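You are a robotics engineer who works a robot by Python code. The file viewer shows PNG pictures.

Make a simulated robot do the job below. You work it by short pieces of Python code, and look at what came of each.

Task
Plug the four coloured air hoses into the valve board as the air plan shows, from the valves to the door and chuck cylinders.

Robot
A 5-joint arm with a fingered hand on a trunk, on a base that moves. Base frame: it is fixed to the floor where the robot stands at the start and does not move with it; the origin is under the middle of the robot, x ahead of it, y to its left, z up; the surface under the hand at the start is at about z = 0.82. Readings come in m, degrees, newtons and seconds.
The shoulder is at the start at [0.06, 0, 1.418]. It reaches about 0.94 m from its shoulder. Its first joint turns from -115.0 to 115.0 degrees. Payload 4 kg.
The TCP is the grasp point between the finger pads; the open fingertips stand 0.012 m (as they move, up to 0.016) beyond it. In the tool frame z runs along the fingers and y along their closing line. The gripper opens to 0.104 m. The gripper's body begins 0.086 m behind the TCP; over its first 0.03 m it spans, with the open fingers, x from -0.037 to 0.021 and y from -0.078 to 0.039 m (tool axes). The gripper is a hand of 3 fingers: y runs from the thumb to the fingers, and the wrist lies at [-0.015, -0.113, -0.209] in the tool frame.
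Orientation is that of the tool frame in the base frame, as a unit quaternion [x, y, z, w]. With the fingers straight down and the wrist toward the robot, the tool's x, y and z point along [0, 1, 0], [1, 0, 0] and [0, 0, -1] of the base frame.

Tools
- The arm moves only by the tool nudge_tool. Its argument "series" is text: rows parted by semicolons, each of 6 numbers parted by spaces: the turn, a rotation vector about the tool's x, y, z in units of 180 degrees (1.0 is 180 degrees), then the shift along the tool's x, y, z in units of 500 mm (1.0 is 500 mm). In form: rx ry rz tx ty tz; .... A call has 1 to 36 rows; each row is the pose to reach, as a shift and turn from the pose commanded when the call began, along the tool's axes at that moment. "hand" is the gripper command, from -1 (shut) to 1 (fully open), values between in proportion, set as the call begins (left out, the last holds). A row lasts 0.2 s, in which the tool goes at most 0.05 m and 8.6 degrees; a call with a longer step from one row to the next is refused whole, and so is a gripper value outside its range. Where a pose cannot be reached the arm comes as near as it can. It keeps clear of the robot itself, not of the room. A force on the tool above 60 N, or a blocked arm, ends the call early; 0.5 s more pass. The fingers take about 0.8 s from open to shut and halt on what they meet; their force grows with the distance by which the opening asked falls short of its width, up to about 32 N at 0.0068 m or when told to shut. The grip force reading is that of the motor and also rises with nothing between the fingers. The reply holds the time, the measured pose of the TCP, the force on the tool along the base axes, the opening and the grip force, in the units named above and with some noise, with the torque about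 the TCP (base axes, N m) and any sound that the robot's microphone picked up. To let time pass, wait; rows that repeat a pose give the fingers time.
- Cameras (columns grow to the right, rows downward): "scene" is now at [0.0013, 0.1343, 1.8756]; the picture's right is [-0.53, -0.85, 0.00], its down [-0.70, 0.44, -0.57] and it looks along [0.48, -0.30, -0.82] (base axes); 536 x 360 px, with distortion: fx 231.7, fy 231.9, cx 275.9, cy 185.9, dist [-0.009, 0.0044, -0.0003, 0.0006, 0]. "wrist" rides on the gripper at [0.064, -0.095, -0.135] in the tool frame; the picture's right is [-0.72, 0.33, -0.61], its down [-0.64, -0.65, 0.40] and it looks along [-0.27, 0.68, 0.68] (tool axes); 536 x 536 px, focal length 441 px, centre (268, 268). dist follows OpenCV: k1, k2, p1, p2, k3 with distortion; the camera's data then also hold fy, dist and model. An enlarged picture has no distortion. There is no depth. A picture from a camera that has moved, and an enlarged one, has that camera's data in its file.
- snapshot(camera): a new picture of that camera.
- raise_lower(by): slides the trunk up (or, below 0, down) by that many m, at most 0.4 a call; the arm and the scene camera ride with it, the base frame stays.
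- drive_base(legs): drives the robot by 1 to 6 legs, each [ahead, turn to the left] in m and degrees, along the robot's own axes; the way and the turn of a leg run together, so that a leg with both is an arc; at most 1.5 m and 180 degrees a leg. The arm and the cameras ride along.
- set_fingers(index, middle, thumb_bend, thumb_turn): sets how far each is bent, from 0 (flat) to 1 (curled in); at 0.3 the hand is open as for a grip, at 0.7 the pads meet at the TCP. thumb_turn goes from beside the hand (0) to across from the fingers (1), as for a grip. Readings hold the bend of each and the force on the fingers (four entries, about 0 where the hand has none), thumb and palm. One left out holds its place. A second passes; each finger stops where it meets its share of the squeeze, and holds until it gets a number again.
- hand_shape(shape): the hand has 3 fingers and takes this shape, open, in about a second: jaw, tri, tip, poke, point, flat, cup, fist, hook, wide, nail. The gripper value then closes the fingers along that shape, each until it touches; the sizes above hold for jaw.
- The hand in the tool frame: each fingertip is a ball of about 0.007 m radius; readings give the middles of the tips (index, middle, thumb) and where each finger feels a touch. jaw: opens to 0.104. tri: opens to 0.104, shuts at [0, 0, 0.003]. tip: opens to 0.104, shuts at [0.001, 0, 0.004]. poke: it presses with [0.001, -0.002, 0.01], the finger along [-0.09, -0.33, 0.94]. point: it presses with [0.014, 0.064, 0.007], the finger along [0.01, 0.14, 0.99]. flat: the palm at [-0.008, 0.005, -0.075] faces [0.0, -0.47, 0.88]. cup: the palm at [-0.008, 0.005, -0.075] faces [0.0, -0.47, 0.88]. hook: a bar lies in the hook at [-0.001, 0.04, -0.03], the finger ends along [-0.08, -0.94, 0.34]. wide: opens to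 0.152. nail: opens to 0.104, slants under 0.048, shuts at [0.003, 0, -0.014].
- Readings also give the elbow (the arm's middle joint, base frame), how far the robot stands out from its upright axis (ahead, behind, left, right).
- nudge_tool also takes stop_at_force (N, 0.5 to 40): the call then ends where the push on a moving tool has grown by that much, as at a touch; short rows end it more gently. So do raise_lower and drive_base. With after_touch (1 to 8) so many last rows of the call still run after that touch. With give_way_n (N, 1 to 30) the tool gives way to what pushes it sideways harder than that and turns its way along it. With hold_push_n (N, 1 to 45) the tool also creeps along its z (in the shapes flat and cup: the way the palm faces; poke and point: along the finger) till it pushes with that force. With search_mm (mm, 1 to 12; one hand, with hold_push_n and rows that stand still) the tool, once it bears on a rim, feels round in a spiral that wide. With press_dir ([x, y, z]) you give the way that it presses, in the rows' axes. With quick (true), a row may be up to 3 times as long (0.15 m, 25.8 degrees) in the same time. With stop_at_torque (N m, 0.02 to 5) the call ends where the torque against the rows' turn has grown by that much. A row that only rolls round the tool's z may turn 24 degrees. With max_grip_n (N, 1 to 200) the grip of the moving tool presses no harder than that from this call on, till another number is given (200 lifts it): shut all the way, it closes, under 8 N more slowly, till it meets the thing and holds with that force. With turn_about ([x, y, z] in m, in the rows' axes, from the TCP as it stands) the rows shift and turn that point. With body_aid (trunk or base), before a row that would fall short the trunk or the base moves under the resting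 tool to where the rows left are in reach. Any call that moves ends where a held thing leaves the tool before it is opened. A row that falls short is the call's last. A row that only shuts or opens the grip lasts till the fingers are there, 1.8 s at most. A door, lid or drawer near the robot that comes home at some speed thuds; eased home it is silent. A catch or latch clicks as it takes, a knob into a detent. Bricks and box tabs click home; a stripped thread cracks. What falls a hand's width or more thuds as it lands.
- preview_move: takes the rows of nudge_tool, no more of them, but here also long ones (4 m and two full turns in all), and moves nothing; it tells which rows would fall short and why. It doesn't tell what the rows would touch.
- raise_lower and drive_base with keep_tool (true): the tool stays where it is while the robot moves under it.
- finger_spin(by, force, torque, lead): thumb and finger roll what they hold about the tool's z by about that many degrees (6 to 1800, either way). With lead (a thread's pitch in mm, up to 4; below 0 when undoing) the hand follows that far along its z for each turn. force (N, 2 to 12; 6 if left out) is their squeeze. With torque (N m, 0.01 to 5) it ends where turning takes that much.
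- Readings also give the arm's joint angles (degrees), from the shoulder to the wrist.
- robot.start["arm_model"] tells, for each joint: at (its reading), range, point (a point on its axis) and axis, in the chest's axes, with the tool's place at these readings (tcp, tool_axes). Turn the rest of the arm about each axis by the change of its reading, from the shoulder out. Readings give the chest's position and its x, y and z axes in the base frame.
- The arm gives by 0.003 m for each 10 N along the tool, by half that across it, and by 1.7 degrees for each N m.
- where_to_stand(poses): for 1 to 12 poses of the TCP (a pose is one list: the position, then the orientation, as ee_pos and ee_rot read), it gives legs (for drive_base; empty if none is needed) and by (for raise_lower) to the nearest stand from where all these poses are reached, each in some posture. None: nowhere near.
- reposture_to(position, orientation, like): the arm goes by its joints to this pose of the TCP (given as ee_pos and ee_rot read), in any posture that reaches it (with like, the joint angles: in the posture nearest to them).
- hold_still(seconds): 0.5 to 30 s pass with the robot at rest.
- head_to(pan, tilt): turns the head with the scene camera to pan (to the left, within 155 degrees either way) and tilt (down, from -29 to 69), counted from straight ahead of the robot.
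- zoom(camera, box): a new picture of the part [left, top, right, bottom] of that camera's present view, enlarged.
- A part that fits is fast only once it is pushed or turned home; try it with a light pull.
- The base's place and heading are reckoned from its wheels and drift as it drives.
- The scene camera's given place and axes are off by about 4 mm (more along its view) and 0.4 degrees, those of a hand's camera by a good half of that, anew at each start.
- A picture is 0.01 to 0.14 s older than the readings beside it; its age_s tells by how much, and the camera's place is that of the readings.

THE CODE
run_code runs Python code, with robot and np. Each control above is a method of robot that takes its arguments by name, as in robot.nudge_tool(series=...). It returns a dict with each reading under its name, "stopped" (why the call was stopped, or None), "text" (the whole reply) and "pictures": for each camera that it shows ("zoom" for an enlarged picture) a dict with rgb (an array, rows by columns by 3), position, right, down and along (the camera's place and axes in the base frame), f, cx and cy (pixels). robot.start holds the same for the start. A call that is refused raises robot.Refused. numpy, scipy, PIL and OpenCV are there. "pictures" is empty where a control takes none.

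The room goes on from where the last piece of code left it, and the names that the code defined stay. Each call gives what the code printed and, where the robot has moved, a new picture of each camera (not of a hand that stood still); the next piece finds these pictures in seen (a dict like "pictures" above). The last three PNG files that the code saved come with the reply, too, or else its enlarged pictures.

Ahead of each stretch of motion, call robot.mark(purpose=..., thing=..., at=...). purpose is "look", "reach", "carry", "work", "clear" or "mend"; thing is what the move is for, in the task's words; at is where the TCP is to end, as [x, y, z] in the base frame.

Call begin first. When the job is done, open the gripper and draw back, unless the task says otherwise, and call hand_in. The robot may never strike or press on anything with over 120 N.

Request:
begin()

```text
The code runs in /workdir/runs/start0.
t: 0.0
ee_pos: [0.3102, -0.1375, 0.9564]
ee_rot: [0.857, 0.454, 0.136, 0.204]
ft_force: [0.5, -0.6, 0.2]
moment: [0.03, -0.01, -0.06]
opening: 0.1035
grasp_force: 0.0
shape: jaw
bend: [0.3, 0.3, 0.3, 0.97]
finger forces: [0.0, 0.0, 0.0, 0.0, 0.1, 0.0]
fingertips: [[0.0067, 0.0575, 0.003], [-0.0114, 0.0595, 0.004], [-0.0007, -0.0591, 0.0018]]
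joint angles: [32.3, 96.5, 0.0, 133.4, 0.0, -115.2, 3.1]
elbow: [0.3401, -0.1791, 1.3404]
trunk travel left (down, up): [-0.931, 0.059]
robot x, y, heading: [0.0012, 0.0049, -0.3]
stands out: [0.426, 0.286, 0.326, 0.326]
chest position: [-0.0003, 0.0002, 1.4178]
chest axes: [[1.0, 0.0, 0.0], [0.0, 1.0, 0.0], [0.0, 0.0, 1.0]]
head pan, tilt: [-32.2, 55.4]
at 0 s; pictures: scene, wrist
```

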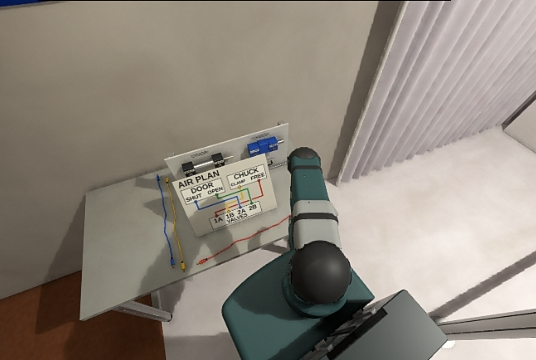

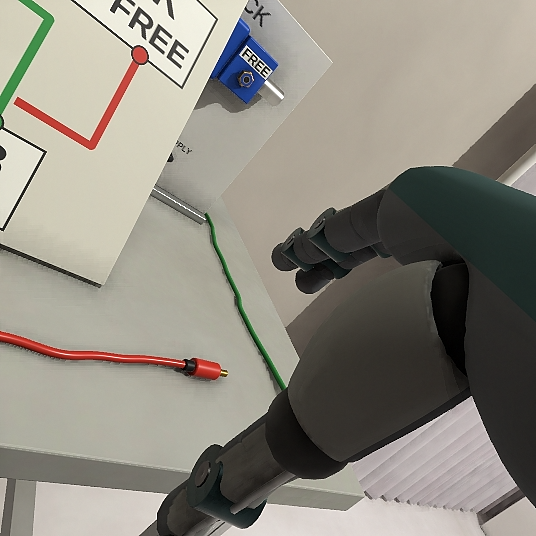

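```python
import numpy as np, cv2
from PIL import Image
print(robot.start.keys())
print(robot.start['arm_model'])
print({k:{kk:vv for kk,vv in v.items() if kk!='rgb'} for k,v in robot.start['pictures'].items()})
z1=robot.zoom(camera='scene',box=[150,110,310,250])
z2=robot.zoom(camera='scene',box=[170,160,280,240])
z3=robot.zoom(camera='scene',box=[80,150,320,330])
print({kk:vv for kk,vv in z1['pictures']['zoom'].items() if kk!='rgb'}, z1['pictures']['zoom']['rgb'].shape)
```

```text
dict_keys(['stopped', 'text', 't', 'ee_pos', 'ee_rot', 'ft_force', 'moment', 'opening', 'grasp_force', 'shape', 'bend', 'finger forces', 'fingertips', 'joint angles', 'elbow', 'trunk travel left (down, up)', 'robot x, y, heading', 'stands out', 'chest position', 'chest axes', 'head pan, tilt', 'pictures', 'arm_model'])
{'at': [32.28, 96.54, 0.0, 133.39, 0.0, -115.17, 3.05], 'range': [[-112.0, 112.0], [-18.0, 155.0], [0.0, 0.0], [2.0, 147.0], [0.0, 0.0], [-115.0, 115.0], [-172.0, 172.0]], 'point': [[0.06, 0.0, -0.0999], [0.06, 0.0, 0.0001], [0.1455, -0.054, -0.0115], [0.3414, -0.1778, -0.0757], [0.2883, -0.1443, -0.1773], [0.1323, -0.0457, -0.3326], [0.1861, -0.0797, -0.3619]], 'axis': [[0.0, 0.0, -1.0], [0.5341, 0.8454, 0.0], [0.0, 0.0, 0.0], [0.5341, 0.8454, 0.0], [0.0, 0.0, 0.0], [0.5341, 0.8454, 0.0], [0.7677, -0.485, -0.4188]], 'slides': [False, False, False, False, False, False, False], 'tcp': [0.3099, -0.1379, -0.4624], 'tool_axes': [[0.5522, 0.8323, 0.0484], [0.7217, -0.5062, 0.4722], [0.4175, -0.2258, -0.8802]]}
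{'scene': {'position': array([1.3000e-03, 1.3430e-01, 1.8756e+00]), 'right': array([-0.5328, -0.8462,  0.    ]), 'down': array([-0.6967,  0.4386, -0.5677]), 'along': array([ 0.4804, -0.3025, -0.8233]), 'f': 231.7, 'cx': 275.9, 'cy': 185.9, 'fy': 231.9, 'dist': array([-0.009 ,  0.0044, -0.0003,  0.0006,  0.    ]), 'model': 'radial', 'age_s': 0.03}, 'wrist': {'position': array([ 0.2212, -0.0053,  1.0321]), 'right': array([-0.4186, -0.6248,  0.6591]), 'down': array([-0.6555, -0.2945, -0.6955]), 'along': array([ 0.6286, -0.7231, -0.2862]), 'f': 441.2, 'cx': 268.0, 'cy': 268.0, 'age_s': 0.051}}
{'position': array([1.3000e-03, 1.3430e-01, 1.8756e+00]), 'right': array([-0.5328, -0.8462,  0.    ]), 'down': array([-0.6967,  0.4386, -0.5677]), 'along': array([ 0.4804, -0.3025, -0.8233]), 'f': 590.0, 'cx': 385.4, 'cy': 193.6, 'age_s': 0.03} (357, 536, 3)
at 0 s; pictures: 002_zoom.png, 003_zoom.png, 004_zoom.png
```

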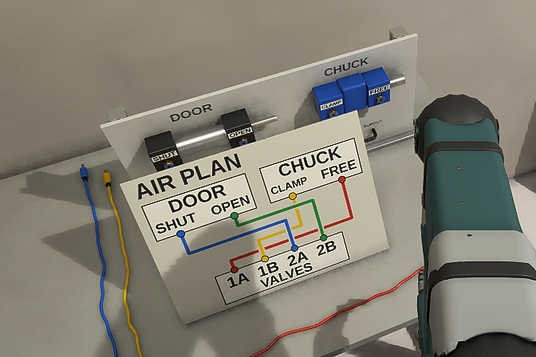

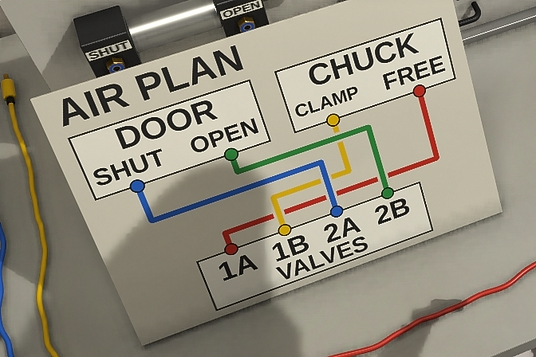

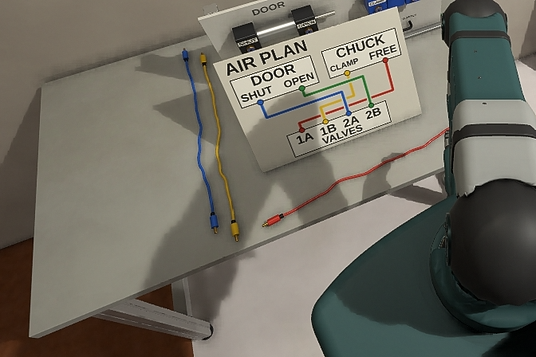

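```python
from scipy.spatial.transform import Rotation as R
def ray(p,u,v):
    if 'dist' in p:
        K=np.array([[p['f'],0,p['cx']],[0,p.get('fy',p['f']),p['cy']],[0,0,1]])
        x,y=cv2.undistortPoints(np.array([[[u,v]]],float),K,np.array(p['dist'],float))[0,0]
    else:
        x=(u-p['cx'])/p['f'];y=(v-p['cy'])/p['f']
    d=np.array(p['along'])+x*np.array(p['right'])+y*np.array(p['down'])
    return np.array(p['position'],float),d/np.linalg.norm(d)
def onz(p,u,v,z):
    o,d=ray(p,u,v);return o+d*(z-o[2])/d[2]
def onplane(p,u,v,p0,n):
    o,d=ray(p,u,v);return o+d*np.dot(np.array(p0)-o,n)/np.dot(d,n)
def tri(*obs):
    A=np.zeros((3,3));b=np.zeros(3);rs=[]
    for p,u,v in obs:
        o,d=ray(p,u,v);M=np.eye(3)-np.outer(d,d);A+=M;b+=M@o;rs.append((o,M))
    x=np.linalg.solve(A,b)
    return x,[float(np.linalg.norm(M@(x-o))) for o,M in rs]
def proj(p,X):
    d=np.array(X)-np.array(p['position']);z=d@np.array(p['along'])
    return np.array([p['cx']+p['f']*(d@np.array(p['right']))/z,p['cy']+p.get('fy',p['f'])*(d@np.array(p['down']))/z])
np.set_printoptions(precision=4,suppress=True)
S0=robot.start['pictures']['scene'];W0=robot.start['pictures']['wrist']
Z1=z1['pictures']['zoom'];Z2=z2['pictures']['zoom'];Z3=z3['pictures']['zoom']
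print('card LR',tri((Z2,502,212),(W0,103,285)))
print('FREE dot',tri((Z2,419,91),(W0,140,55)))
print('red corner',tri((Z2,437,157),(W0,93,146)))
print('FREE port',tri((Z1,381,101),(W0,247,79)))
print('board TR',tri((Z1,417,34),(W0,333,62)))
for n,uv in dict(blue1=(184,54),blue2=(214,224),yel1=(204,60),yel2=(235,231),red1=(272,220),tFL=(29,335),tBL=(41,82)).items(): print(n,onz(Z3,*uv,0.825))
print('red2',onz(W0,205,369,0.826),'green',onz(W0,208,215,0.823),onz(W0,283,390,0.823))
z4=robot.zoom(camera='wrist',box=[130,0,350,240])
z5=robot.zoom(camera='wrist',box=[160,320,260,420])
z6=robot.zoom(camera='scene',box=[235,120,300,180])
```

```text
card LR (array([ 0.4915, -0.1832,  0.8332]), [0.00020103603004262104, 0.000201036030042599])
FREE dot (array([ 0.5924, -0.1429,  0.9828]), [0.001455538578592243, 0.001455538578592314])
red corner (array([ 0.5505, -0.1367,  0.9123]), [0.001398138752863131, 0.0013981387528631726])
FREE port (array([ 0.6909, -0.2908,  1.0222]), [0.0009809345903641201, 0.0009809345903641184])
board TR (array([ 0.7311, -0.3992,  1.1112]), [0.0015023598230850335, 0.0015023598230850695])
blue1 [1.0226 0.2858 0.825 ]
blue2 [0.5055 0.3657 0.825 ]
yel1 [0.9711 0.2439 0.825 ]
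yel2 [0.4651 0.3307 0.825 ]
red1 [0.4439 0.2511 0.825 ]
tFL [0.4875 0.7474 0.825 ]
tBL [1.1357 0.6451 0.825 ]
red2 [ 0.4268 -0.2732  0.826 ] green [ 0.768  -0.4365  0.823 ] [ 0.4198 -0.3839  0.823 ]
at 0 s; pictures: 005_zoom.png, 006_zoom.png, 007_zoom.png
```

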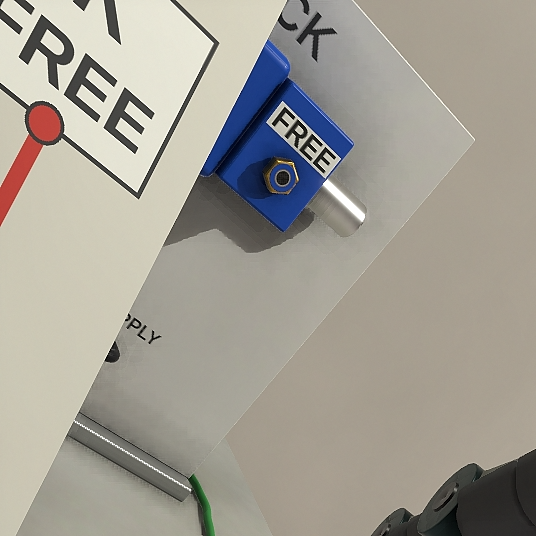

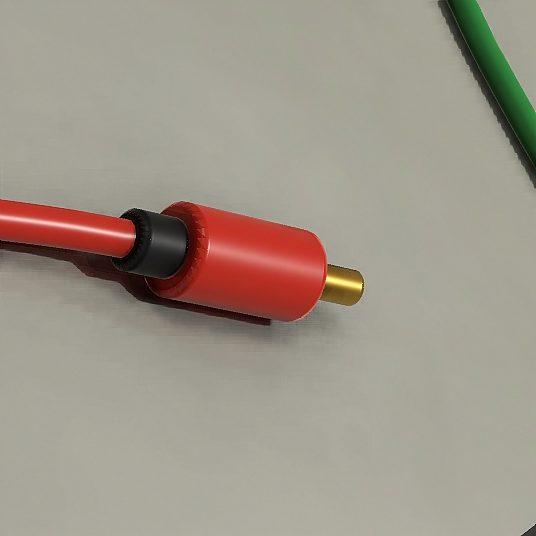

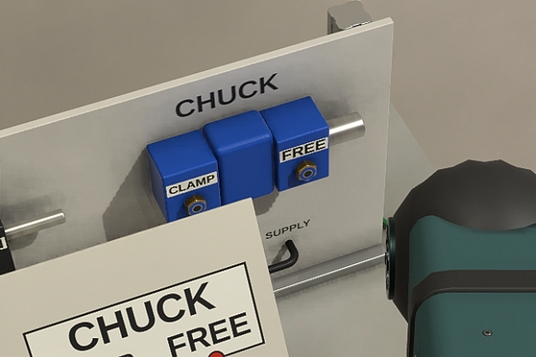

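```python
LR=np.array([0.4915,-0.1832,0.8332])
LL=onz(Z2,142,345,0.8332);print('LL',LL, np.degrees(np.arctan2(*(LL-LR)[[1,0]])),np.linalg.norm(LL-LR))
e=(LL-LR)/np.linalg.norm(LL-LR);n=np.cross(e,np.array([0.5924,-0.1429,0.9828])-LR);n/=np.linalg.norm(n);print(n)
print('TL',onplane(Z1,120,183,LR,n),'TR',onplane(Z1,357,110,LR,n))
print('board TL',onz(Z1,101,126,1.111))
for nm,uv in dict(SHUT=(166,164),OPEN=(242,143),CLAMP=(333,113),FREE=(381,101)).items():print(nm,onz(Z1,*uv,1.022))
a=robot.zoom(camera='scene',box=[150,140,230,200])
b=robot.zoom(camera='wrist',box=[0,130,230,360])
c=robot.zoom(camera='scene',box=[180,180,300,270])
```

```text
LL [0.5592 0.2272 0.8332] 80.63147094664716 0.41594214687753467
[ 0.838  -0.1383 -0.5279]
TL [0.7137 0.2026 1.0849] TR [ 0.6453 -0.2106  1.0845]
board TL [0.8252 0.1899 1.111 ]
SHUT [0.7675 0.1237 1.022 ]
OPEN [ 0.7392 -0.0139  1.022 ]
CLAMP [ 0.7143 -0.1945  1.022 ]
FREE [ 0.6916 -0.2901  1.022 ]
at 0 s; pictures: 008_zoom.png, 009_zoom.png, 010_zoom.png
```

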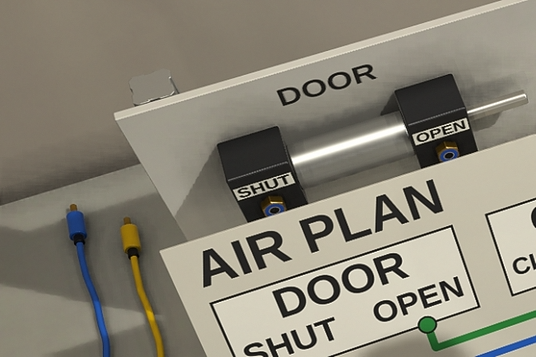

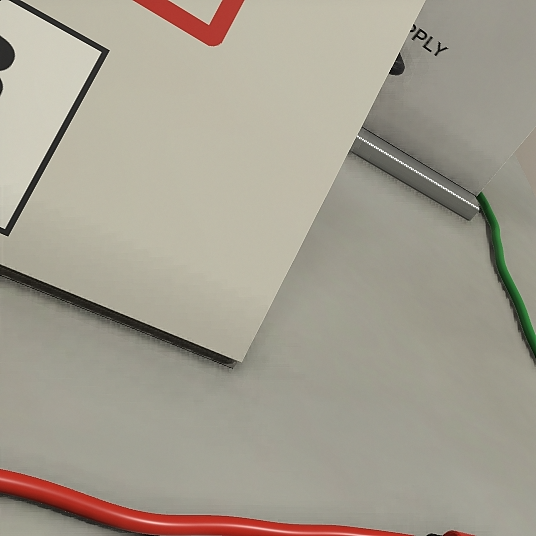

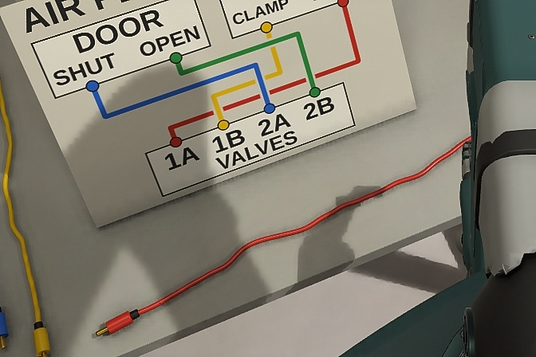

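```python
robot.mark(purpose="look",thing="valve board and air plan",at=[0.3102,-0.1375,0.9564])
r=robot.head_to(pan=-5,tilt=52)
print(r['text'])
S1=robot.snapshot(camera='scene')['pictures']['scene']
print({k:v for k,v in S1.items() if k!='rgb'})
```

```text
t: 1.3
ee_pos: [0.3102, -0.1375, 0.9564]
ee_rot: [0.857, 0.454, 0.136, 0.204]
ft_force: [-0.8, -0.7, 0.1]
moment: [-0.01, 0.0, 0.0]
opening: 0.1035
grasp_force: 0.0
shape: jaw
bend: [0.3, 0.3, 0.3, 0.97]
finger forces: [0.0, 0.1, 0.1, 0.1, 0.1, 0.1]
fingertips: [[0.0067, 0.0575, 0.003], [-0.0114, 0.0595, 0.004], [-0.0007, -0.0591, 0.0018]]
joint angles: [32.3, 96.5, 0.0, 133.4, 0.0, -115.2, 3.0]
elbow: [0.3401, -0.1791, 1.3404]
trunk travel left (down, up): [-0.931, 0.059]
robot x, y, heading: [0.0012, 0.0049, -0.3]
stands out: [0.426, 0.286, 0.326, 0.326]
chest position: [-0.0003, 0.0002, 1.4178]
chest axes: [[1.0, 0.0, 0.0], [0.0, 1.0, 0.0], [0.0, 0.0, 1.0]]
head pan, tilt: [-5.0, 52.0]
{'position': array([0.0156, 0.1663, 1.88  ]), 'right': array([-0.0864, -0.9963,  0.    ]), 'down': array([-0.7847,  0.068 , -0.6162]), 'along': array([ 0.6139, -0.0533, -0.7876]), 'f': 231.7, 'cx': 275.9, 'cy': 185.9, 'fy': 231.9, 'dist': array([-0.009 ,  0.0044, -0.0003,  0.0006,  0.    ]), 'model': 'radial', 'age_s': 0.047}
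at 1 s; pictures: scene, wrist
```

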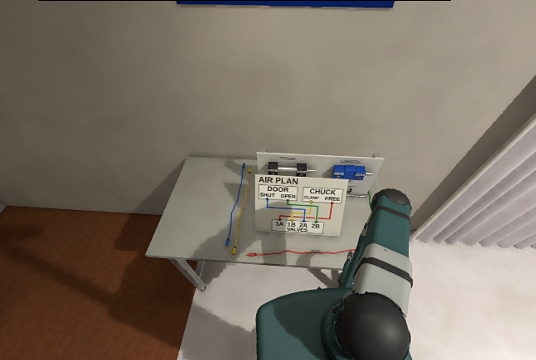

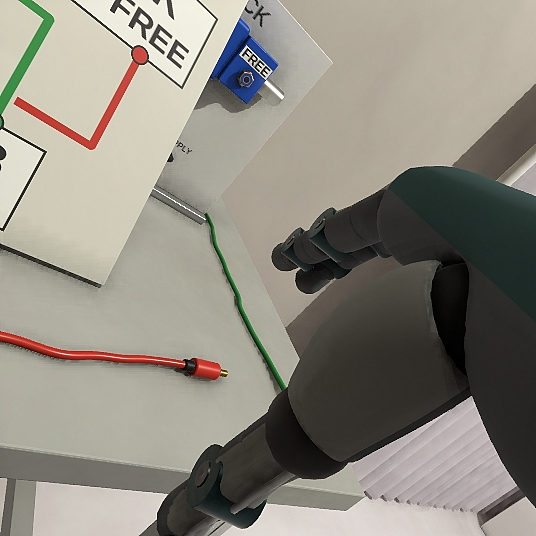

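```python
A1=robot.zoom(camera='scene',box=[230,145,400,265])['pictures']['zoom']
A2=robot.zoom(camera='scene',box=[235,160,325,220])['pictures']['zoom']
A3=robot.zoom(camera='scene',box=[310,150,400,210])['pictures']['zoom']
```

```text
at 1 s; pictures: 014_zoom.png, 015_zoom.png, 016_zoom.png
```

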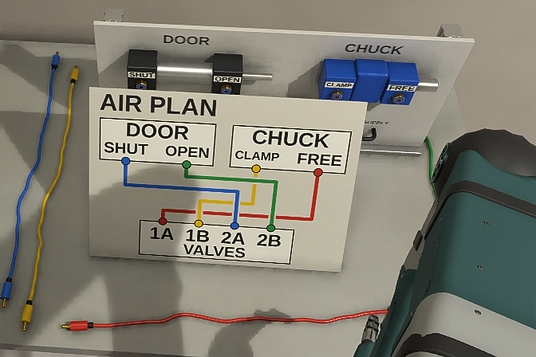

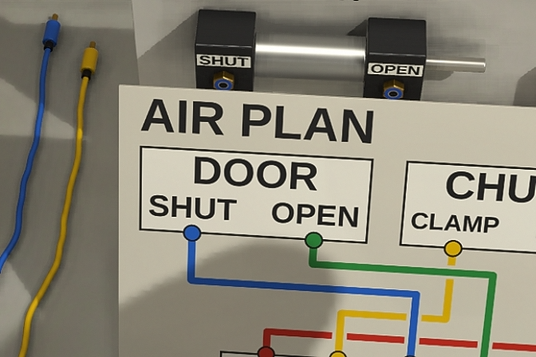

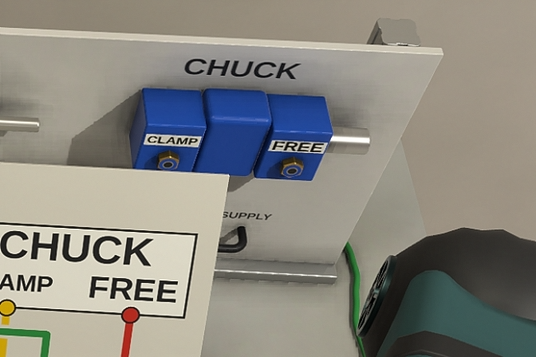

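```python
from scipy.optimize import least_squares
AM=robot.start['arm_model'];JI=[0,1,3,5,6]
Q0=np.array(AM['at'])[JI];QR=np.array(AM['range'])[JI]
AXS=[np.array(AM['axis'][i])/np.linalg.norm(AM['axis'][i]) for i in JI];PTS=[np.array(AM['point'][i]) for i in JI]
R0=R.from_matrix(np.array(AM['tool_axes']).T).as_matrix();P0=np.array(AM['tcp'])
last=r
def chest(rd=None):
    rd=rd or last
    return np.array(rd['chest position']),R.from_matrix(np.array(rd['chest axes']).T).as_matrix()
def fk(q,ch=None,links=False):
    cp,cR=ch or chest()
    Rm=np.eye(3);t=np.zeros(3);L=[]
    for a,p,d in zip(AXS,PTS,np.radians(np.array(q)-Q0)):
        L.append(cp+cR@(Rm@p+t))
        Ri=R.from_rotvec(a*d).as_matrix()
        t=Rm@(p-Ri@p)+t;Rm=Rm@Ri
    out=(cp+cR@(Rm@P0+t),cR@Rm@R0)
    return out+(L,) if links else out
def qnow(rd=None): return np.array((rd or last)['joint angles'])[JI]
def pose(rd=None):
    rd=rd or last
    return np.array(rd['ee_pos']),R.from_quat(rd['ee_rot']).as_matrix()
ROLL=R0.T@AXS[4];print('roll axis in tool',ROLL)
def camtool(p,rd):
    P,Rm=pose(rd)
    return Rm.T@(p['position']-P),Rm.T@np.array([p['right'],p['down'],p['along']]).T
CP,CR=camtool(W0,robot.start);print(CP,CR)
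def campose(P,Rm):
    M=Rm@CR
    return dict(position=P+Rm@CP,right=M[:,0],down=M[:,1],along=M[:,2],f=441.2,cx=268.,cy=268.)
TH=np.radians(-9.37);E1=np.array([np.cos(TH),np.sin(TH),0]);E2=np.array([-np.sin(TH),np.cos(TH),0]);EZ=np.array([0,0,1.])
def W(s,t,z): return s*E1+t*E2+z*EZ
def T(X): return np.array([X@E1,X@E2,X[2]])
print(fk(qnow()),pose())
def lookik(cpos,target,uv,q0):
    def f(q):
        c=campose(*fk(q));o,d=ray(c,*uv);w=target-o;w/=np.linalg.norm(w)
        return np.r_[(o-cpos)*5,d-w]
    s=least_squares(f,q0,bounds=(QR[:,0]+2,QR[:,1]-2));return s.x,s.cost
for cpos in [W(0.62,-0.33,1.2),W(0.66,-0.3,1.3),W(0.6,-0.3,1.15)]:
  for roll in [-120,-60,0,60,120]:
    q,c=lookik(cpos,W(0.70,0.02,0.9),(200,200),[35,70,60,30,roll])
    P,Rm,L=fk(q,links=True);print(q.round(0),round(c,4),T(P),T(L[3]),(Rm@ROLL).round(2))
```

```text
roll axis in tool [-0.      0.6018  0.7987]
[ 0.0647 -0.0952 -0.1337] [[-0.7197 -0.6398 -0.2697]
 [ 0.3248 -0.6536  0.6837]
 [-0.6137  0.4045  0.678 ]]
(array([ 0.3098, -0.138 ,  0.9557]), array([[ 0.5521,  0.7215,  0.4179],
       [ 0.8324, -0.5056, -0.2269],
       [ 0.0476,  0.4731, -0.8797]])) (array([ 0.3102, -0.1375,  0.9564]), array([[ 0.5511,  0.7222,  0.4181],
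       [ 0.8331, -0.5049, -0.226 ],
       [ 0.0478,  0.4728, -0.8799]]))
[  31.   93.   12.   78. -125.] 0.2046 [ 0.6769 -0.2811  1.0681] [ 0.697  -0.2488  1.3036] [-0.05  0.03 -1.  ]
[  31.   93.   12.   78. -125.] 0.2046 [ 0.6769 -0.2811  1.0681] [ 0.697  -0.2488  1.3036] [-0.05  0.03 -1.  ]
[  31.   93.   12.   78. -125.] 0.2046 [ 0.6769 -0.2811  1.0681] [ 0.697  -0.2488  1.3036] [-0.05  0.03 -1.  ]
[  31.   93.   12.   78. -125.] 0.2046 [ 0.6769 -0.2811  1.0681] [ 0.697  -0.2488  1.3036] [-0.05  0.03 -1.  ]
[ 31.  66.  67.  49. 170.] 0.2812 [ 0.6535 -0.2377  1.0738] [ 0.6265 -0.2175  1.3099] [-0.02  0.01 -1.  ]
[  28.   86.   12.   84. -132.] 0.1132 [ 0.7128 -0.2472  1.1538] [ 0.7202 -0.2114  1.3896] [-0.03  0.02 -1.  ]
[  28.   86.   12.   84. -132.] 0.1132 [ 0.7128 -0.2472  1.1538] [ 0.7202 -0.2114  1.3896] [-0.03  0.02 -1.  ]
[  28.   86.   12.   84. -132.] 0.1132 [ 0.7128 -0.2472  1.1538] [ 0.7202 -0.2114  1.3896] [-0.03  0.02 -1.  ]
[ 28.  59.  64.  56. 170.] 0.1698 [ 0.6876 -0.2104  1.1585] [ 0.6537 -0.1898  1.3937] [ 0. -0. -1.]
[ 28.  59.  64.  56. 170.] 0.1698 [ 0.6876 -0.2104  1.1585] [ 0.6537 -0.1898  1.3937] [ 0. -0. -1.]
[  30.   97.   12.   74. -113.] 0.2294 [ 0.6692 -0.2636  1.024 ] [ 0.694  -0.2321  1.2592] [-0.04  0.03 -1.  ]
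[  30.   97.   12.   74. -113.] 0.2294 [ 0.6691 -0.2636  1.024 ] [ 0.694  -0.2321  1.2592] [-0.04  0.03 -1.  ]
[  30.   97.   12.   74. -113.] 0.2294 [ 0.6692 -0.2636  1.024 ] [ 0.694  -0.2321  1.2592] [-0.04  0.03 -1.  ]
[  30.   97.   12.   74. -113.] 0.2294 [ 0.6691 -0.2636  1.024 ] [ 0.694  -0.2321  1.2592] [-0.04  0.03 -1.  ]
[ 28.  65.  79.  28. 170.] 0.3162 [ 0.6504 -0.2014  1.0321] [ 0.5895 -0.1714  1.2608] [ 0.11 -0.06 -0.99]
at 1 s; pictures: none, as the robot has not moved
```

```python
def boxpts(lo,hi,n=3):
    g=[np.linspace(a,b,n) for a,b in zip(lo,hi)]
    return np.array(np.meshgrid(*g)).reshape(3,-1).T
HAND_OPEN=np.vstack([boxpts([-0.02,0.05,-0.06],[0.015,0.074,0.011]),boxpts([-0.012,-0.068,-0.06],[0.012,-0.05,0.011]),
   boxpts([-0.028,-0.068,-0.086],[0.024,0.06,-0.06]),boxpts([-0.037,-0.078,-0.116],[0.021,0.039,-0.086]),
   boxpts([0.045,-0.115,-0.155],[0.085,-0.075,-0.12]),boxpts([-0.06,-0.16,-0.25],[0.03,-0.06,-0.16])])
def boxdist(X,lo,hi):
    d=np.maximum(np.maximum(np.array(lo)-X,X-np.array(hi)),0);return np.linalg.norm(d,axis=-1)
MT=np.array([E1,E2,EZ])
def clear(P,Rm,pts=None):
    X=((HAND_OPEN if pts is None else pts)@Rm.T+P)@MT.T
    u=np.array([0.525,0,0.851]);nn=np.array([-0.851,0,0.525])
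    D=X-np.array([0.515,0,0.833]);C=np.c_[D@u,X[:,1],D@nn]
    return dict(card=boxdist(C,[0,-0.102,-0.005],[0.297,0.317,0]).min().round(3),board=boxdist(X,[0.78,-0.277,0.8],[0.83,0.324,1.125]).min().round(3),
       cyl=boxdist(X,[0.73,-0.22,1.0],[0.79,0.28,1.06]).min().round(3),table=boxdist(X,[0.365,-0.4,0.7],[1.02,0.82,0.82]).min().round(3))
CMD=[None]
def rows_from(poses,base=None):
    P,Rm=base or CMD[0] or pose()
    out=[]
    for p,m in poses:
        rv=R.from_matrix(Rm.T@m).as_rotvec()/np.pi;tr=Rm.T@(p-P)/0.5
        out.append(' '.join('%.6f'%v for v in np.r_[rv,tr]))
    return '; '.join(out)
def jpath(qs,dl=0.04,da=7.5,ease=True):
    # smooth joint path through the waypoints, cut into rows
    from scipy.interpolate import PchipInterpolator
    qs=np.array(qs,float)
    ps=[fk(q) for q in qs]
    seg=[max(np.linalg.norm(a[0]-b[0])/dl,np.degrees(R.from_matrix(a[1].T@b[1]).magnitude())/da,np.abs(qa-qb).max()/15,1e-3) for a,b,qa,qb in zip(ps,ps[1:],qs,qs[1:])]
    k=np.r_[0,np.cumsum(seg)];sp=PchipInterpolator(k,qs)
    u=np.linspace(0,k[-1],300);fine=[fk(q) for q in sp(u)]
    c=np.r_[0,np.cumsum([max(np.linalg.norm(a[0]-b[0])/dl,np.degrees(R.from_matrix(a[1].T@b[1]).magnitude())/da,1e-9) for a,b in zip(fine,fine[1:])])]
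    n=int(np.ceil(c[-1]))
    if ease and n>=3:
        w=np.r_[0.55,np.ones(n-1),0.45]
    else: w=np.ones(max(n,1))
    tt=np.cumsum(w)/w.sum()*c[-1]
    return [sp(x) for x in np.interp(tt,c,u)]
def show(rd):
    P,Rm=pose(rd)
    print('t',rd['t'],'stop',rd['stopped'],'TCP(stz)',T(P),'q',qnow(rd),'F(stz)',(MT@np.array(rd['ft_force'])).round(1),'M',rd['moment'],'open',rd['opening'],'grip',rd['grasp_force'])
def run(poses,**kw):
    global last
    rd=robot.nudge_tool(series=rows_from(poses),**kw);last=rd;show(rd)
    return rd
for cpos in [W(0.64,-0.2,1.36),W(0.74,-0.22,1.36)]:
  for roll in [-120,120]:
    q,c=lookik(cpos,W(0.68,0.02,0.9),(200,200),[25,70,60,60,roll])
    P,Rm,L=fk(q,links=True);cam=campose(P,Rm);print(q.round(0),round(c,4),T(P),T(cam['position']),(Rm@ROLL).round(2),clear(P,Rm))
    print([proj(cam,W(*x)).round(0) for x in [(0.74,-0.08,0.9),(0.74,0.13,0.9),(0.6,-0.1,0.82),(0.67,0.3,1.085)]])
```

```text
[  22.   69.   38.   74. -110.] 0.0351 [ 0.7047 -0.179   1.2021] [ 0.6441 -0.1833  1.3677] [-0.02  0.01 -1.  ] {'card': np.float64(0.07), 'board': np.float64(0.067), 'cyl': np.float64(0.09), 'table': np.float64(0.329)}
[array([271., 247.]), array([396., 128.]), array([164., 172.]), array([ 609., -129.])]
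[ 20.  44.  87.  40. 170.] 0.0763 [ 0.6759 -0.1149  1.2078] [ 0.6448 -0.1746  1.3709] [ 0.15 -0.05 -0.99] {'card': np.float64(0.072), 'board': np.float64(0.127), 'cyl': np.float64(0.13), 'table': np.float64(0.326)}
[array([200., 314.]), array([334., 420.]), array([260., 203.]), array([585., 572.])]
[  20.   82.   12.   87. -158.] 0.0528 [ 0.7614 -0.1439  1.2039] [ 0.7278 -0.1973  1.3687] [-0.03  0.01 -1.  ] {'card': np.float64(0.08), 'board': np.float64(0.055), 'cyl': np.float64(0.092), 'table': np.float64(0.332)}
[array([238., 275.]), array([401., 297.]), array([223., 158.]), array([676., 267.])]
[ 21.  67.  41.  76. 170.] 0.0736 [ 0.7423 -0.1335  1.207 ] [ 0.7464 -0.2     1.3704] [-0.06  0.02 -1.  ] {'card': np.float64(0.074), 'board': np.float64(0.086), 'cyl': np.float64(0.106), 'table': np.float64(0.337)}
[array([205., 319.]), array([337., 421.]), array([247., 215.]), array([593., 521.])]
at 1 s; pictures: none, as the robot has not moved
```

```python
def lookik2(cpos,roll,pitch,q0=(22,69,38,74)):
    def f(x):
        q=np.r_[x,roll];P,Rm=fk(q);c=campose(P,Rm);a=Rm@ROLL
        az=np.radians(-x[0]);ph=np.degrees(np.arctan2(-a[2],a[0]*np.cos(az)+a[1]*np.sin(az)))
        return np.r_[(c['position']-cpos)*5,(ph-pitch)/57]
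    s=least_squares(f,q0,bounds=(QR[:4,0]+2,QR[:4,1]-2));return np.r_[s.x,roll],s.cost
for roll in [-30,-60,-90,-110]:
  for pitch in [80,95,110]:
    q,c=lookik2(W(0.65,-0.17,1.37),roll,pitch)
    P,Rm,L=fk(q,links=True);cam=campose(P,Rm);print(roll,pitch,q.round(0),round(c,4),T(P),min(clear(P,Rm).values()),[proj(cam,W(*x)).round(0).tolist() for x in [(0.74,-0.08,0.9),(0.74,0.13,0.9),(0.6,-0.1,0.82),(0.67,0.1,1.085)]])
```

```text
-30 80 [ 31.  64.  45.  61. -30.] 0.0 [ 0.6808 -0.2451  1.2134] 0.058 [[54.0, 130.0], [-140.0, -86.0], [-44.0, 245.0], [-415.0, -266.0]]
-30 95 [ 31.  72.  31.  81. -30.] 0.0 [ 0.6414 -0.2293  1.2041] 0.081 [[178.0, 96.0], [22.0, -95.0], [97.0, 205.0], [-166.0, -217.0]]
-30 110 [ 31.  84.  12. 103. -30.] 0.0002 [ 0.5977 -0.2121  1.2059] 0.104 [[296.0, 55.0], [154.0, -128.0], [216.0, 167.0], [4.0, -221.0]]
-60 80 [ 28.  72.  30.  68. -60.] 0.0 [ 0.7162 -0.2298  1.2178] 0.048 [[126.0, 119.0], [93.0, -116.0], [-23.0, 156.0], [-10.0, -332.0]]
-60 95 [ 28.  82.  12.  90. -60.] 0.0012 [ 0.6694 -0.2147  1.2022] 0.065 [[248.0, 149.0], [222.0, -58.0], [122.0, 190.0], [151.0, -215.0]]
-60 110 [ 28.  84.  12. 102. -60.] 0.0067 [ 0.6156 -0.1973  1.1976] 0.083 [[372.0, 171.0], [346.0, -27.0], [248.0, 215.0], [288.0, -154.0]]
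-90 80 [ 23.  69.  35.  66. -90.] 0.0 [ 0.7384 -0.1967  1.2196] 0.046 [[188.0, 146.0], [278.0, -29.0], [46.0, 97.0], [299.0, -195.0]]
-90 95 [ 23.  82.  12.  90. -90.] 0.0003 [ 0.6944 -0.1854  1.2012] 0.061 [[277.0, 225.0], [355.0, 61.0], [151.0, 191.0], [368.0, -73.0]]
-90 110 [ 23.  84.  12. 102. -90.] 0.0041 [ 0.6397 -0.171   1.194 ] 0.057 [[371.0, 301.0], [442.0, 136.0], [246.0, 272.0], [450.0, 19.0]]
-110 80 [  21.   63.   47.   60. -110.] 0.0 [ 0.7416 -0.1706  1.2192] 0.045 [[215.0, 177.0], [354.0, 61.0], [104.0, 84.0], [420.0, -60.0]]
-110 95 [  21.   71.   34.   80. -110.] 0.0 [ 0.7004 -0.1621  1.2011] 0.066 [[272.0, 277.0], [398.0, 159.0], [169.0, 201.0], [448.0, 50.0]]
-110 110 [  21.   84.   12.  104. -110.] 0.0001 [ 0.6544 -0.1523  1.1945] 0.062 [[335.0, 375.0], [455.0, 247.0], [228.0, 304.0], [492.0, 142.0]]
at 1 s; pictures: none, as the robot has not moved
```

```python
qL,_=lookik2(W(0.65,-0.19,1.375),-105,90)
qa=qnow();qm=np.array([28,65,100,-20,-45.])
path=jpath([qa,qm,qL])
for q in path:
    P,Rm=fk(q);print(q.round(0),T(P).round(3),{k:float(v) for k,v in clear(P,Rm).items()})
print(robot.preview_move(series=rows_from([fk(q) for q in path]))['text'])
```

```text
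[  32.   93.  132. -109.    0.] [ 0.346 -0.094  0.948] {'card': 0.156, 'board': 0.363, 'cyl': 0.314, 'table': 0.108}
[ 32.  88. 129. -98.  -5.] [ 0.38  -0.108  0.938] {'card': 0.118, 'board': 0.326, 'cyl': 0.28, 'table': 0.089}
[ 31.  83. 126. -86. -11.] [ 0.415 -0.123  0.935] {'card': 0.084, 'board': 0.29, 'cyl': 0.246, 'table': 0.08}
[ 31.  78. 122. -75. -16.] [ 0.45  -0.137  0.937] {'card': 0.058, 'board': 0.254, 'cyl': 0.211, 'table': 0.085}
[ 30.  74. 119. -64. -22.] [ 0.486 -0.15   0.944] {'card': 0.045, 'board': 0.218, 'cyl': 0.176, 'table': 0.097}
[ 29.  70. 114. -52. -28.] [ 0.519 -0.162  0.955] {'card': 0.038, 'board': 0.186, 'cyl': 0.141, 'table': 0.112}
[ 29.  67. 110. -41. -33.] [ 0.546 -0.171  0.966] {'card': 0.028, 'board': 0.157, 'cyl': 0.11, 'table': 0.129}
[ 29.  66. 105. -31. -39.] [ 0.567 -0.178  0.976] {'card': 0.019, 'board': 0.136, 'cyl': 0.087, 'table': 0.135}
[ 28.  65. 101. -21. -44.] [ 0.581 -0.181  0.981] {'card': 0.01, 'board': 0.121, 'cyl': 0.071, 'table': 0.134}
[ 28.  65.  96. -12. -49.] [ 0.591 -0.184  0.985] {'card': 0.002, 'board': 0.11, 'cyl': 0.06, 'table': 0.131}
[ 27.  65.  91.  -3. -55.] [ 0.603 -0.186  0.993] {'card': 0.002, 'board': 0.097, 'cyl': 0.047, 'table': 0.134}
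[ 27.  65.  85.   7. -60.] [ 0.618 -0.19   1.007] {'card': 0.006, 'board': 0.084, 'cyl': 0.034, 'table': 0.143}
[ 26.  65.  79.  16. -66.] [ 0.635 -0.193  1.026] {'card': 0.007, 'board': 0.072, 'cyl': 0.022, 'table': 0.158}
[ 26.  66.  73.  26. -72.] [ 0.652 -0.196  1.05 ] {'card': 0.005, 'board': 0.059, 'cyl': 0.012, 'table': 0.179}
[ 25.  66.  65.  36. -78.] [ 0.669 -0.198  1.077] {'card': 0.015, 'board': 0.047, 'cyl': 0.004, 'table': 0.204}
[ 25.  67.  58.  46. -84.] [ 0.684 -0.199  1.107] {'card': 0.036, 'board': 0.04, 'cyl': 0.0, 'table': 0.233}
[ 25.  69.  50.  56. -90.] [ 0.698 -0.199  1.138] {'card': 0.048, 'board': 0.041, 'cyl': 0.028, 'table': 0.264}
[ 24.  70.  41.  65. -96.] [ 0.708 -0.198  1.169] {'card': 0.061, 'board': 0.041, 'cyl': 0.057, 'table': 0.295}
[  24.   72.   32.   75. -102.] [ 0.714 -0.195  1.199] {'card': 0.078, 'board': 0.048, 'cyl': 0.086, 'table': 0.325}
[  23.   73.   28.   79. -105.] [ 0.715 -0.193  1.211] {'card': 0.086, 'board': 0.056, 'cyl': 0.098, 'table': 0.338}
every row is in reach
fingertips at the last pose, as now bent (base frame): [[0.674, -0.263, 1.173], [0.691, -0.266, 1.171], [0.666, -0.356, 1.244]]
at 1 s; pictures: scene, wrist
```

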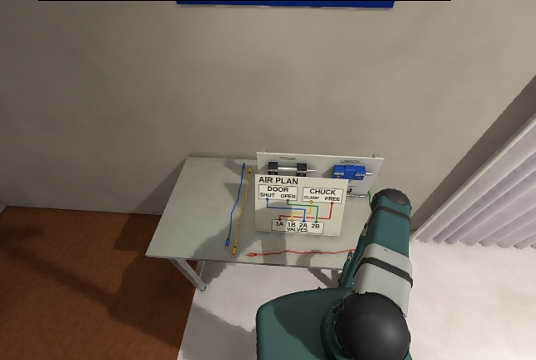

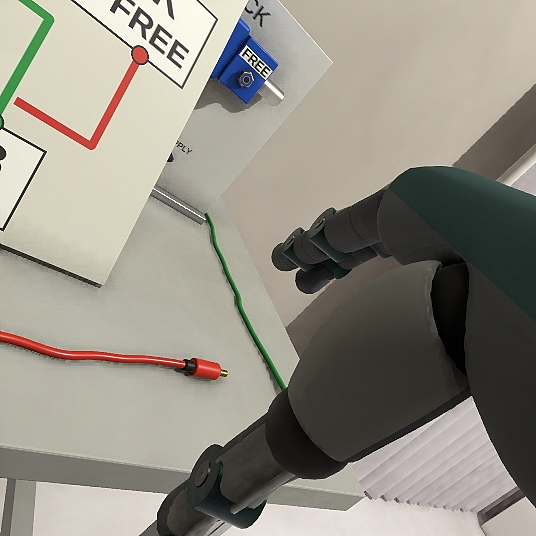

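```python
def pitch_of(q):
    P,Rm=fk(q);a=chest()[1].T@Rm@ROLL;az=np.radians(-q[0])
    return np.degrees(np.arctan2(-a[2],a[0]*np.cos(az)+a[1]*np.sin(az)))
def ikpr(X,pitch,roll,q0=None):
    def f(x):
        q=np.r_[x,roll];return np.r_[(fk(q)[0]-X)*5,(pitch_of(q)-pitch)/57]
    s=least_squares(f,np.clip((qnow() if q0 is None else np.array(q0))[:4],QR[:4,0]+1.1,QR[:4,1]-1.1),bounds=(QR[:4,0]+1,QR[:4,1]-1))
    if s.cost>1e-7: print('IK miss',s.cost)
    return np.r_[s.x,roll]
print(pitch_of(qnow()))
qm=ikpr(W(0.46,-0.15,1.13),55,-45,[28,60,110,-30])
path=jpath([qnow(),qm,qL])
cl=[min(clear(*fk(q)).values()) for q in path];print(qm,np.array(cl))
if min(cl)>0.048:
    robot.mark(purpose="look",thing="valves behind the air plan",at=fk(qL)[0].tolist())
    rd=run([fk(q) for q in path]);W1=robot.snapshot(camera='wrist')['pictures']['wrist']
    print(fk(qL)[0],pose()[0])
```

```text
24.69909105203658
[ 29.2031  32.9062 135.1563 -23.0616 -45.    ] [0.119 0.12  0.129 0.118 0.111 0.109 0.109 0.112 0.116 0.121 0.129 0.14
 0.146 0.146 0.14  0.126 0.109 0.093 0.08  0.079 0.086 0.082 0.064 0.056]
t 6.6 stop None TCP(stz) [ 0.7134 -0.1946  1.2096] q [  23.6   72.9   29.1   78.1 -105.1] F(stz) [ 0.3 -0.4  0. ] M [0.02, 0.02, -0.02] open 0.1037 grip 0.1
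[ 0.6734 -0.307   1.2112] [ 0.6722 -0.3082  1.2096]
at 7 s; pictures: scene, wrist
```

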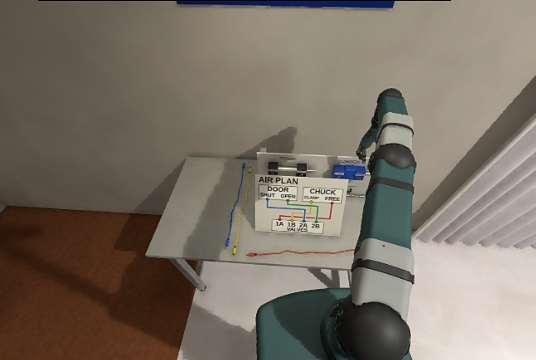

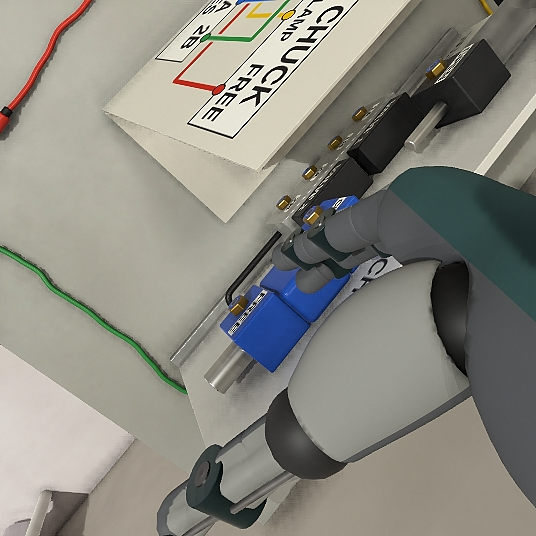

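```python
B1=robot.zoom(camera='wrist',box=[90,50,330,290])['pictures']['zoom']
B2=robot.zoom(camera='wrist',box=[265,80,415,230])['pictures']['zoom']
B3=robot.zoom(camera='wrist',box=[330,0,536,206])['pictures']['zoom']
for nm,uv in dict(a=(103,113),b=(226,222)).items():print(nm,T(onz(W1,*uv,0.825)))
print('top',T(onz(W1,262,170,1.085)))
```

```text
a [ 0.535  -0.1063  0.825 ]
b [ 0.7234 -0.1022  0.825 ]
top [ 0.684  -0.1013  1.085 ]
at 7 s; pictures: 022_zoom.png, 023_zoom.png, 024_zoom.png
```

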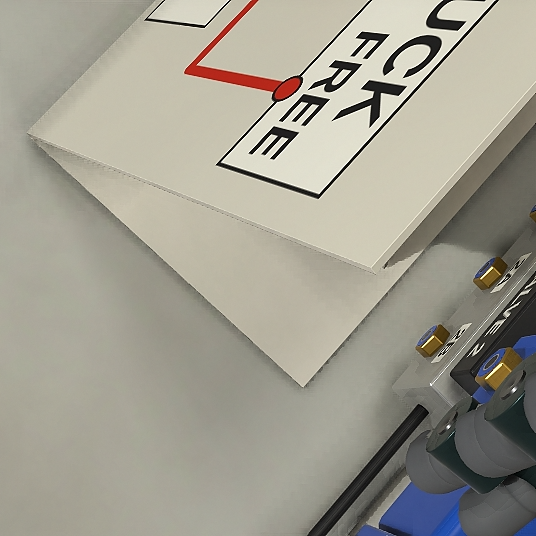

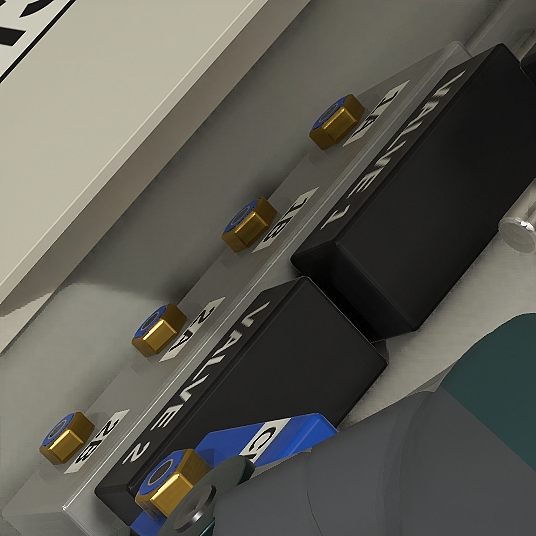

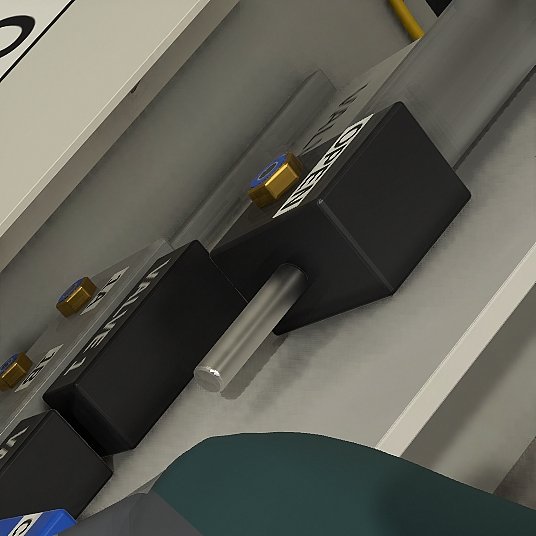

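```python
Z4=z4['pictures']['zoom'];Z5=z5['pictures']['zoom'];Z6=z6['pictures']['zoom'];Zb=b['pictures']['zoom'];Za=a['pictures']['zoom']
B4=robot.zoom(camera='wrist',box=[170,260,320,410])['pictures']['zoom']
print({k:v for k,v in W1.items() if k!='rgb'}); print(camtool(W1,last))
def tt(nm,*obs):
    x,e=tri(*obs);print(nm,T(x),np.round(e,4));return x
tt('LR',(Zb,243,361),(B1,27,135))
tt('FREEdot',(Z4,44,123),(B1,287,88))
tt('redcorner',(Zb,215,38),(B1,191,68))
tt('chuck box corner',(Z4,139,196),(B1,219,164))
tt('chuck box corner top',(Z4,217,43),(B1,319,196))
print('with scene')
tt('LR',(Z2,502,212),(B1,27,135))
tt('FREEdot',(Z2,419,91),(B1,287,88))
tt('TR',(Z6,251,198),(B1,374,269))
tt('OPEN',(Za,448,155),(B3,265,172))
S2=robot.snapshot(camera='scene')['pictures']['scene']
C1=robot.zoom(camera='scene',box=[330,110,420,200])['pictures']['zoom']
```

```text
{'position': array([ 0.6109, -0.2945,  1.3756]), 'right': array([0.8046, 0.5162, 0.2934]), 'down': array([ 0.5205, -0.8509,  0.0697]), 'along': array([ 0.2856,  0.0967, -0.9535]), 'f': 441.2, 'cx': 268.0, 'cy': 268.0, 'age_s': 0.026}
(array([ 0.0631, -0.0962, -0.1351]), array([[-0.7173, -0.6421, -0.2702],
       [ 0.3269, -0.6527,  0.6835],
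       [-0.6152,  0.4018,  0.6782]]))
LR [ 0.5312 -0.1066  0.8234] [0.0023 0.0023]
FREEdot [ 0.6203 -0.0468  0.9816] [0.0015 0.0015]
redcorner [ 0.5785 -0.0467  0.9081] [0.0026 0.0026]
chuck box corner [ 0.621  -0.0888  0.9825] [0.0021 0.0021]
chuck box corner top [ 0.6559 -0.0887  1.0444] [0.0017 0.0017]
with scene
LR [ 0.5282 -0.1041  0.8091] [0.002 0.002]
FREEdot [ 0.6183 -0.0435  0.9708] [0.0026 0.0026]
TR [ 0.6813 -0.1029  1.0745] [0.0028 0.0028]
OPEN [0.7437 0.1061 1.0122] [0.0036 0.0036]
at 7 s; pictures: 025_zoom.png, 027_zoom.png
```

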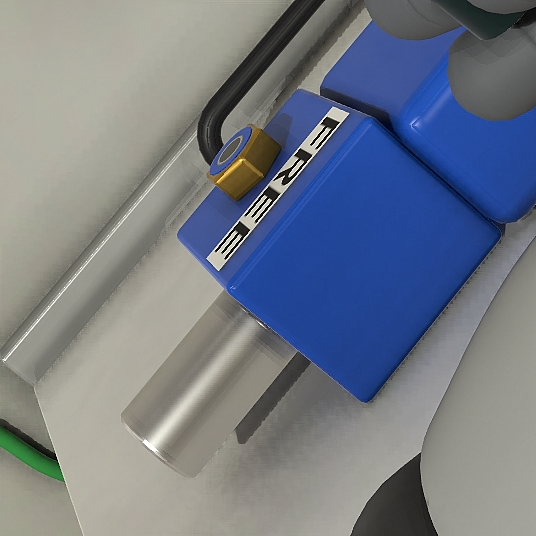

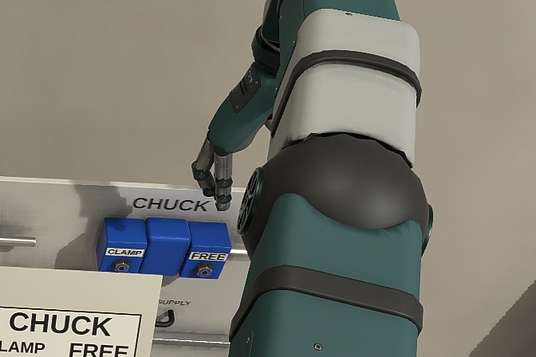

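```python
OBS=[]  # (name,pic,cam,station,u,v)
def ob(name,cam,pic,u,v,st=0): OBS.append((name,pic,cam,st,u,v))
for nm,l in {
 'LR':[('w',Zb,243,361),('w',B1,27,135),('s',Z2,502,212),('s',A1,340.5,272)],
 'FREEdot':[('w',Z4,44,123),('w',B1,287,88),('s',Z2,419,91),('s',A3,130,315)],
 'redc':[('w',Zb,214,37),('w',B1,191,68),('s',Z2,437,157),('s',A1,311,218.5)],
 'cb1':[('w',Z4,139,196),('w',B1,219,164),('s',Z2,455,78),('s',A3,188,317)],
 'cb2':[('w',Z4,217,43),('w',B1,319,196),('s',Z2,442,18),('s',A3,195,233)],
 'TR':[('w',B1,374,269),('s',Z6,251,198),('s',A3,228,174)],
 'OPEN':[('w',B3,265,172),('s',Za,448,155),('s',A2,394,94)],
 'FREE':[('w',Z4,283,178),('w',B4,229,150),('s',Z6,307,173),('s',A3,292,170)],
 'CLAMP':[('w',B2,162,472),('s',Z6,196,208),('s',A3,168,164)],
 'SHUT':[('s',Za,273,211),('s',A2,224,85)],
 'bTR':[('w',Z4,474,140),('s',Z6,394,23),('s',A3,443,54)],
 'vbox':[('w',Zb,108,51),('w',B1,207,24),('s',Z2,421,183)],
 'bar':[('w',Z4,191,494),('w',B4,3,360),('s',A3,335,278)],
 }.items():
    for c,p,u,v in l: ob(nm,c,p,u,v)
CAL={'w':np.zeros(6),'s':np.zeros(6)};ST={0:np.zeros(3)};PT={}
def corr(p,cam,st=0,cal=None,sts=None):
    c=(cal or CAL)[cam];s=(sts or ST).get(st,np.zeros(3))
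    M=np.array([p['right'],p['down'],p['along']]).T;M=R.from_matrix(M).as_matrix()
    pos=np.array(p['position'])+M@c[:3];M=M@R.from_rotvec(c[3:]).as_matrix()
    Rz=R.from_rotvec([0,0,s[2]]).as_matrix();pos=Rz@pos+np.r_[s[:2],0];M=Rz@M
    q={k:v for k,v in p.items() if k!='rgb'};q.update(position=pos,right=M[:,0],down=M[:,1],along=M[:,2]);return q
def ba(extra=None,verbose=True):
    names=sorted({o[0] for o in OBS});names=[n for n in names if sum(o[0]==n for o in OBS)>1 or n in PT]
    sts=sorted({o[3] for o in OBS}-{0})
    x0=np.r_[CAL['w'],CAL['s'],np.ravel([ST.get(s,np.zeros(3)) for s in sts]),np.ravel([PT[n] if n in PT else tri(*[(o[1],o[4],o[5]) for o in OBS if o[0]==n])[0] for n in names])]
    def unp(x):
        cal={'w':x[:6],'s':x[6:12]};S={0:np.zeros(3)};k=12
        for s in sts:S[s]=x[k:k+3];k+=3
        return cal,S,{n:x[k+3*i:k+3*i+3] for i,n in enumerate(names)}
    def f(x,pr=False):
        cal,S,P=unp(x);res=[];cache={}
        for n,p,c,st,u,v in OBS:
            if n not in P: continue
            if id(p) not in cache: cache[id(p)]=corr(p,c,st,cal,S)
            e=(proj(cache[id(p)],P[n])-[u,v]);sg=np.hypot(1.0,p['f']*0.0006)
            if pr and np.abs(e/sg).max()>2: print(n,c,st,e.round(1))
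            res+=list(e/sg)
        res+=list(cal['w']/np.r_[[0.002]*3,[0.004]*3])+list(cal['s']/np.r_[0.004,0.004,0.006,[0.007]*3])
        for s in sts: res+=list(S[s]/[0.03,0.03,0.04])
        if extra: res+=list(extra(P))
        return np.array(res)
    s=least_squares(f,x0,x_scale=0.01,loss='soft_l1',f_scale=2);cal,S,P=unp(s.x);CAL.update(cal);ST.update(S);PT.update(P)
    f(s.x,True);print('cost',s.cost,'n',len(s.fun),'w',CAL['w'],'s',CAL['s'],{k:v for k,v in ST.items() if k})
    if verbose:
        for n in names:print(n,T(PT[n]))
ba(lambda P:[(P['SHUT'][2]-P['OPEN'][2])/0.001,(P['CLAMP'][2]-P['FREE'][2])/0.001])
```

```text
cb1 s 0 [-3.5 -0.4]
cost 15.049690616440012 n 102 w [-0.0005 -0.0002  0.0006 -0.0021 -0.0061 -0.001 ] s [-0.0041 -0.0005  0.0036  0.006   0.0031  0.0016] {}
CLAMP [ 0.7453 -0.0792  1.0174]
FREE [ 0.7456 -0.1804  1.0175]
FREEdot [ 0.6191 -0.0467  0.9788]
LR [ 0.53   -0.107   0.8212]
OPEN [0.7433 0.1012 1.0171]
SHUT [0.7421 0.2421 1.0171]
TR [ 0.6809 -0.1051  1.0824]
bTR [ 0.7968 -0.2796  1.1071]
bar [ 0.7841 -0.281   0.824 ]
cb1 [ 0.6199 -0.0889  0.9797]
cb2 [ 0.6551 -0.0883  1.0411]
redc [ 0.5772 -0.0468  0.9058]
vbox [ 0.5656 -0.0209  0.8871]
at 7 s; pictures: none, as the robot has not moved
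```

```python
cB2=corr(B2,'w');cB1=corr(B1,'w');cW0=corr(W0,'w');cW1=corr(W1,'w')
for s in [0.735,0.745,0.755]:
    print(s,[T(onplane(cB2,u,v,W(s,0,0),E1)).round(4) for u,v in [(327,116),(240,216),(149,323),(57,433)]])
print('foot',T(onz(cB1,303,386,0.823)))
cZ5=corr(Z5,'w')
for z in [0.826,0.83]:
    print(z,'tip',T(onz(cZ5,360,287,z)),'bodyfront',T(onz(cZ5,308,275,z)),'bodyback',T(onz(cZ5,177,249,z)),'blackend',T(onz(cZ5,133,240,z)))
o,d=ray(cZ5,250,262);X=onz(cZ5,250,262,0.828);D=np.linalg.norm(X-o);print('dist',D,'mm/px',D/cZ5['f']*1000, 'body dia',97*D/cZ5['f']*(d@cZ5['along']),'tip dia',36*D/cZ5['f']*(d@cZ5['along']))
D1=robot.zoom(camera='wrist',box=[0,0,170,170])['pictures']['zoom']
D2=robot.zoom(camera='wrist',box=[0,220,260,480])['pictures']['zoom']
D3=robot.zoom(camera='scene',box=[140,140,300,280])['pictures']['zoom']
```

```text
0.735 [array([0.735 , 0.0645, 0.9307]), array([0.735 , 0.0218, 0.9307]), array([ 0.735 , -0.0232,  0.9332]), array([ 0.735 , -0.0681,  0.9375])]
0.745 [array([0.745 , 0.0947, 0.8782]), array([0.745 , 0.047 , 0.8782]), array([ 0.745 , -0.0034,  0.881 ]), array([ 0.745 , -0.0535,  0.8857])]
0.755 [array([0.755 , 0.1249, 0.8257]), array([0.755 , 0.0721, 0.8257]), array([0.755 , 0.0165, 0.8288]), array([ 0.755, -0.039,  0.834])]
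foot [ 0.7218 -0.1064  0.823 ]
0.826 tip [ 0.467  -0.2227  0.826 ] bodyfront [ 0.4657 -0.2108  0.826 ] bodyback [ 0.4617 -0.1827  0.826 ] blackend [ 0.4605 -0.1739  0.826 ]
0.83 tip [ 0.4622 -0.2177  0.83  ] bodyfront [ 0.4609 -0.2061  0.83  ] bodyback [ 0.457  -0.1785  0.83  ] blackend [ 0.4558 -0.1699  0.83  ]
dist 0.3891976946569505 mm/px 0.16455866333641303 body dia 0.015419677920461814 tip dia 0.005722767063264179
at 7 s; pictures: 028_zoom.png, 029_zoom.png, 030_zoom.png
```

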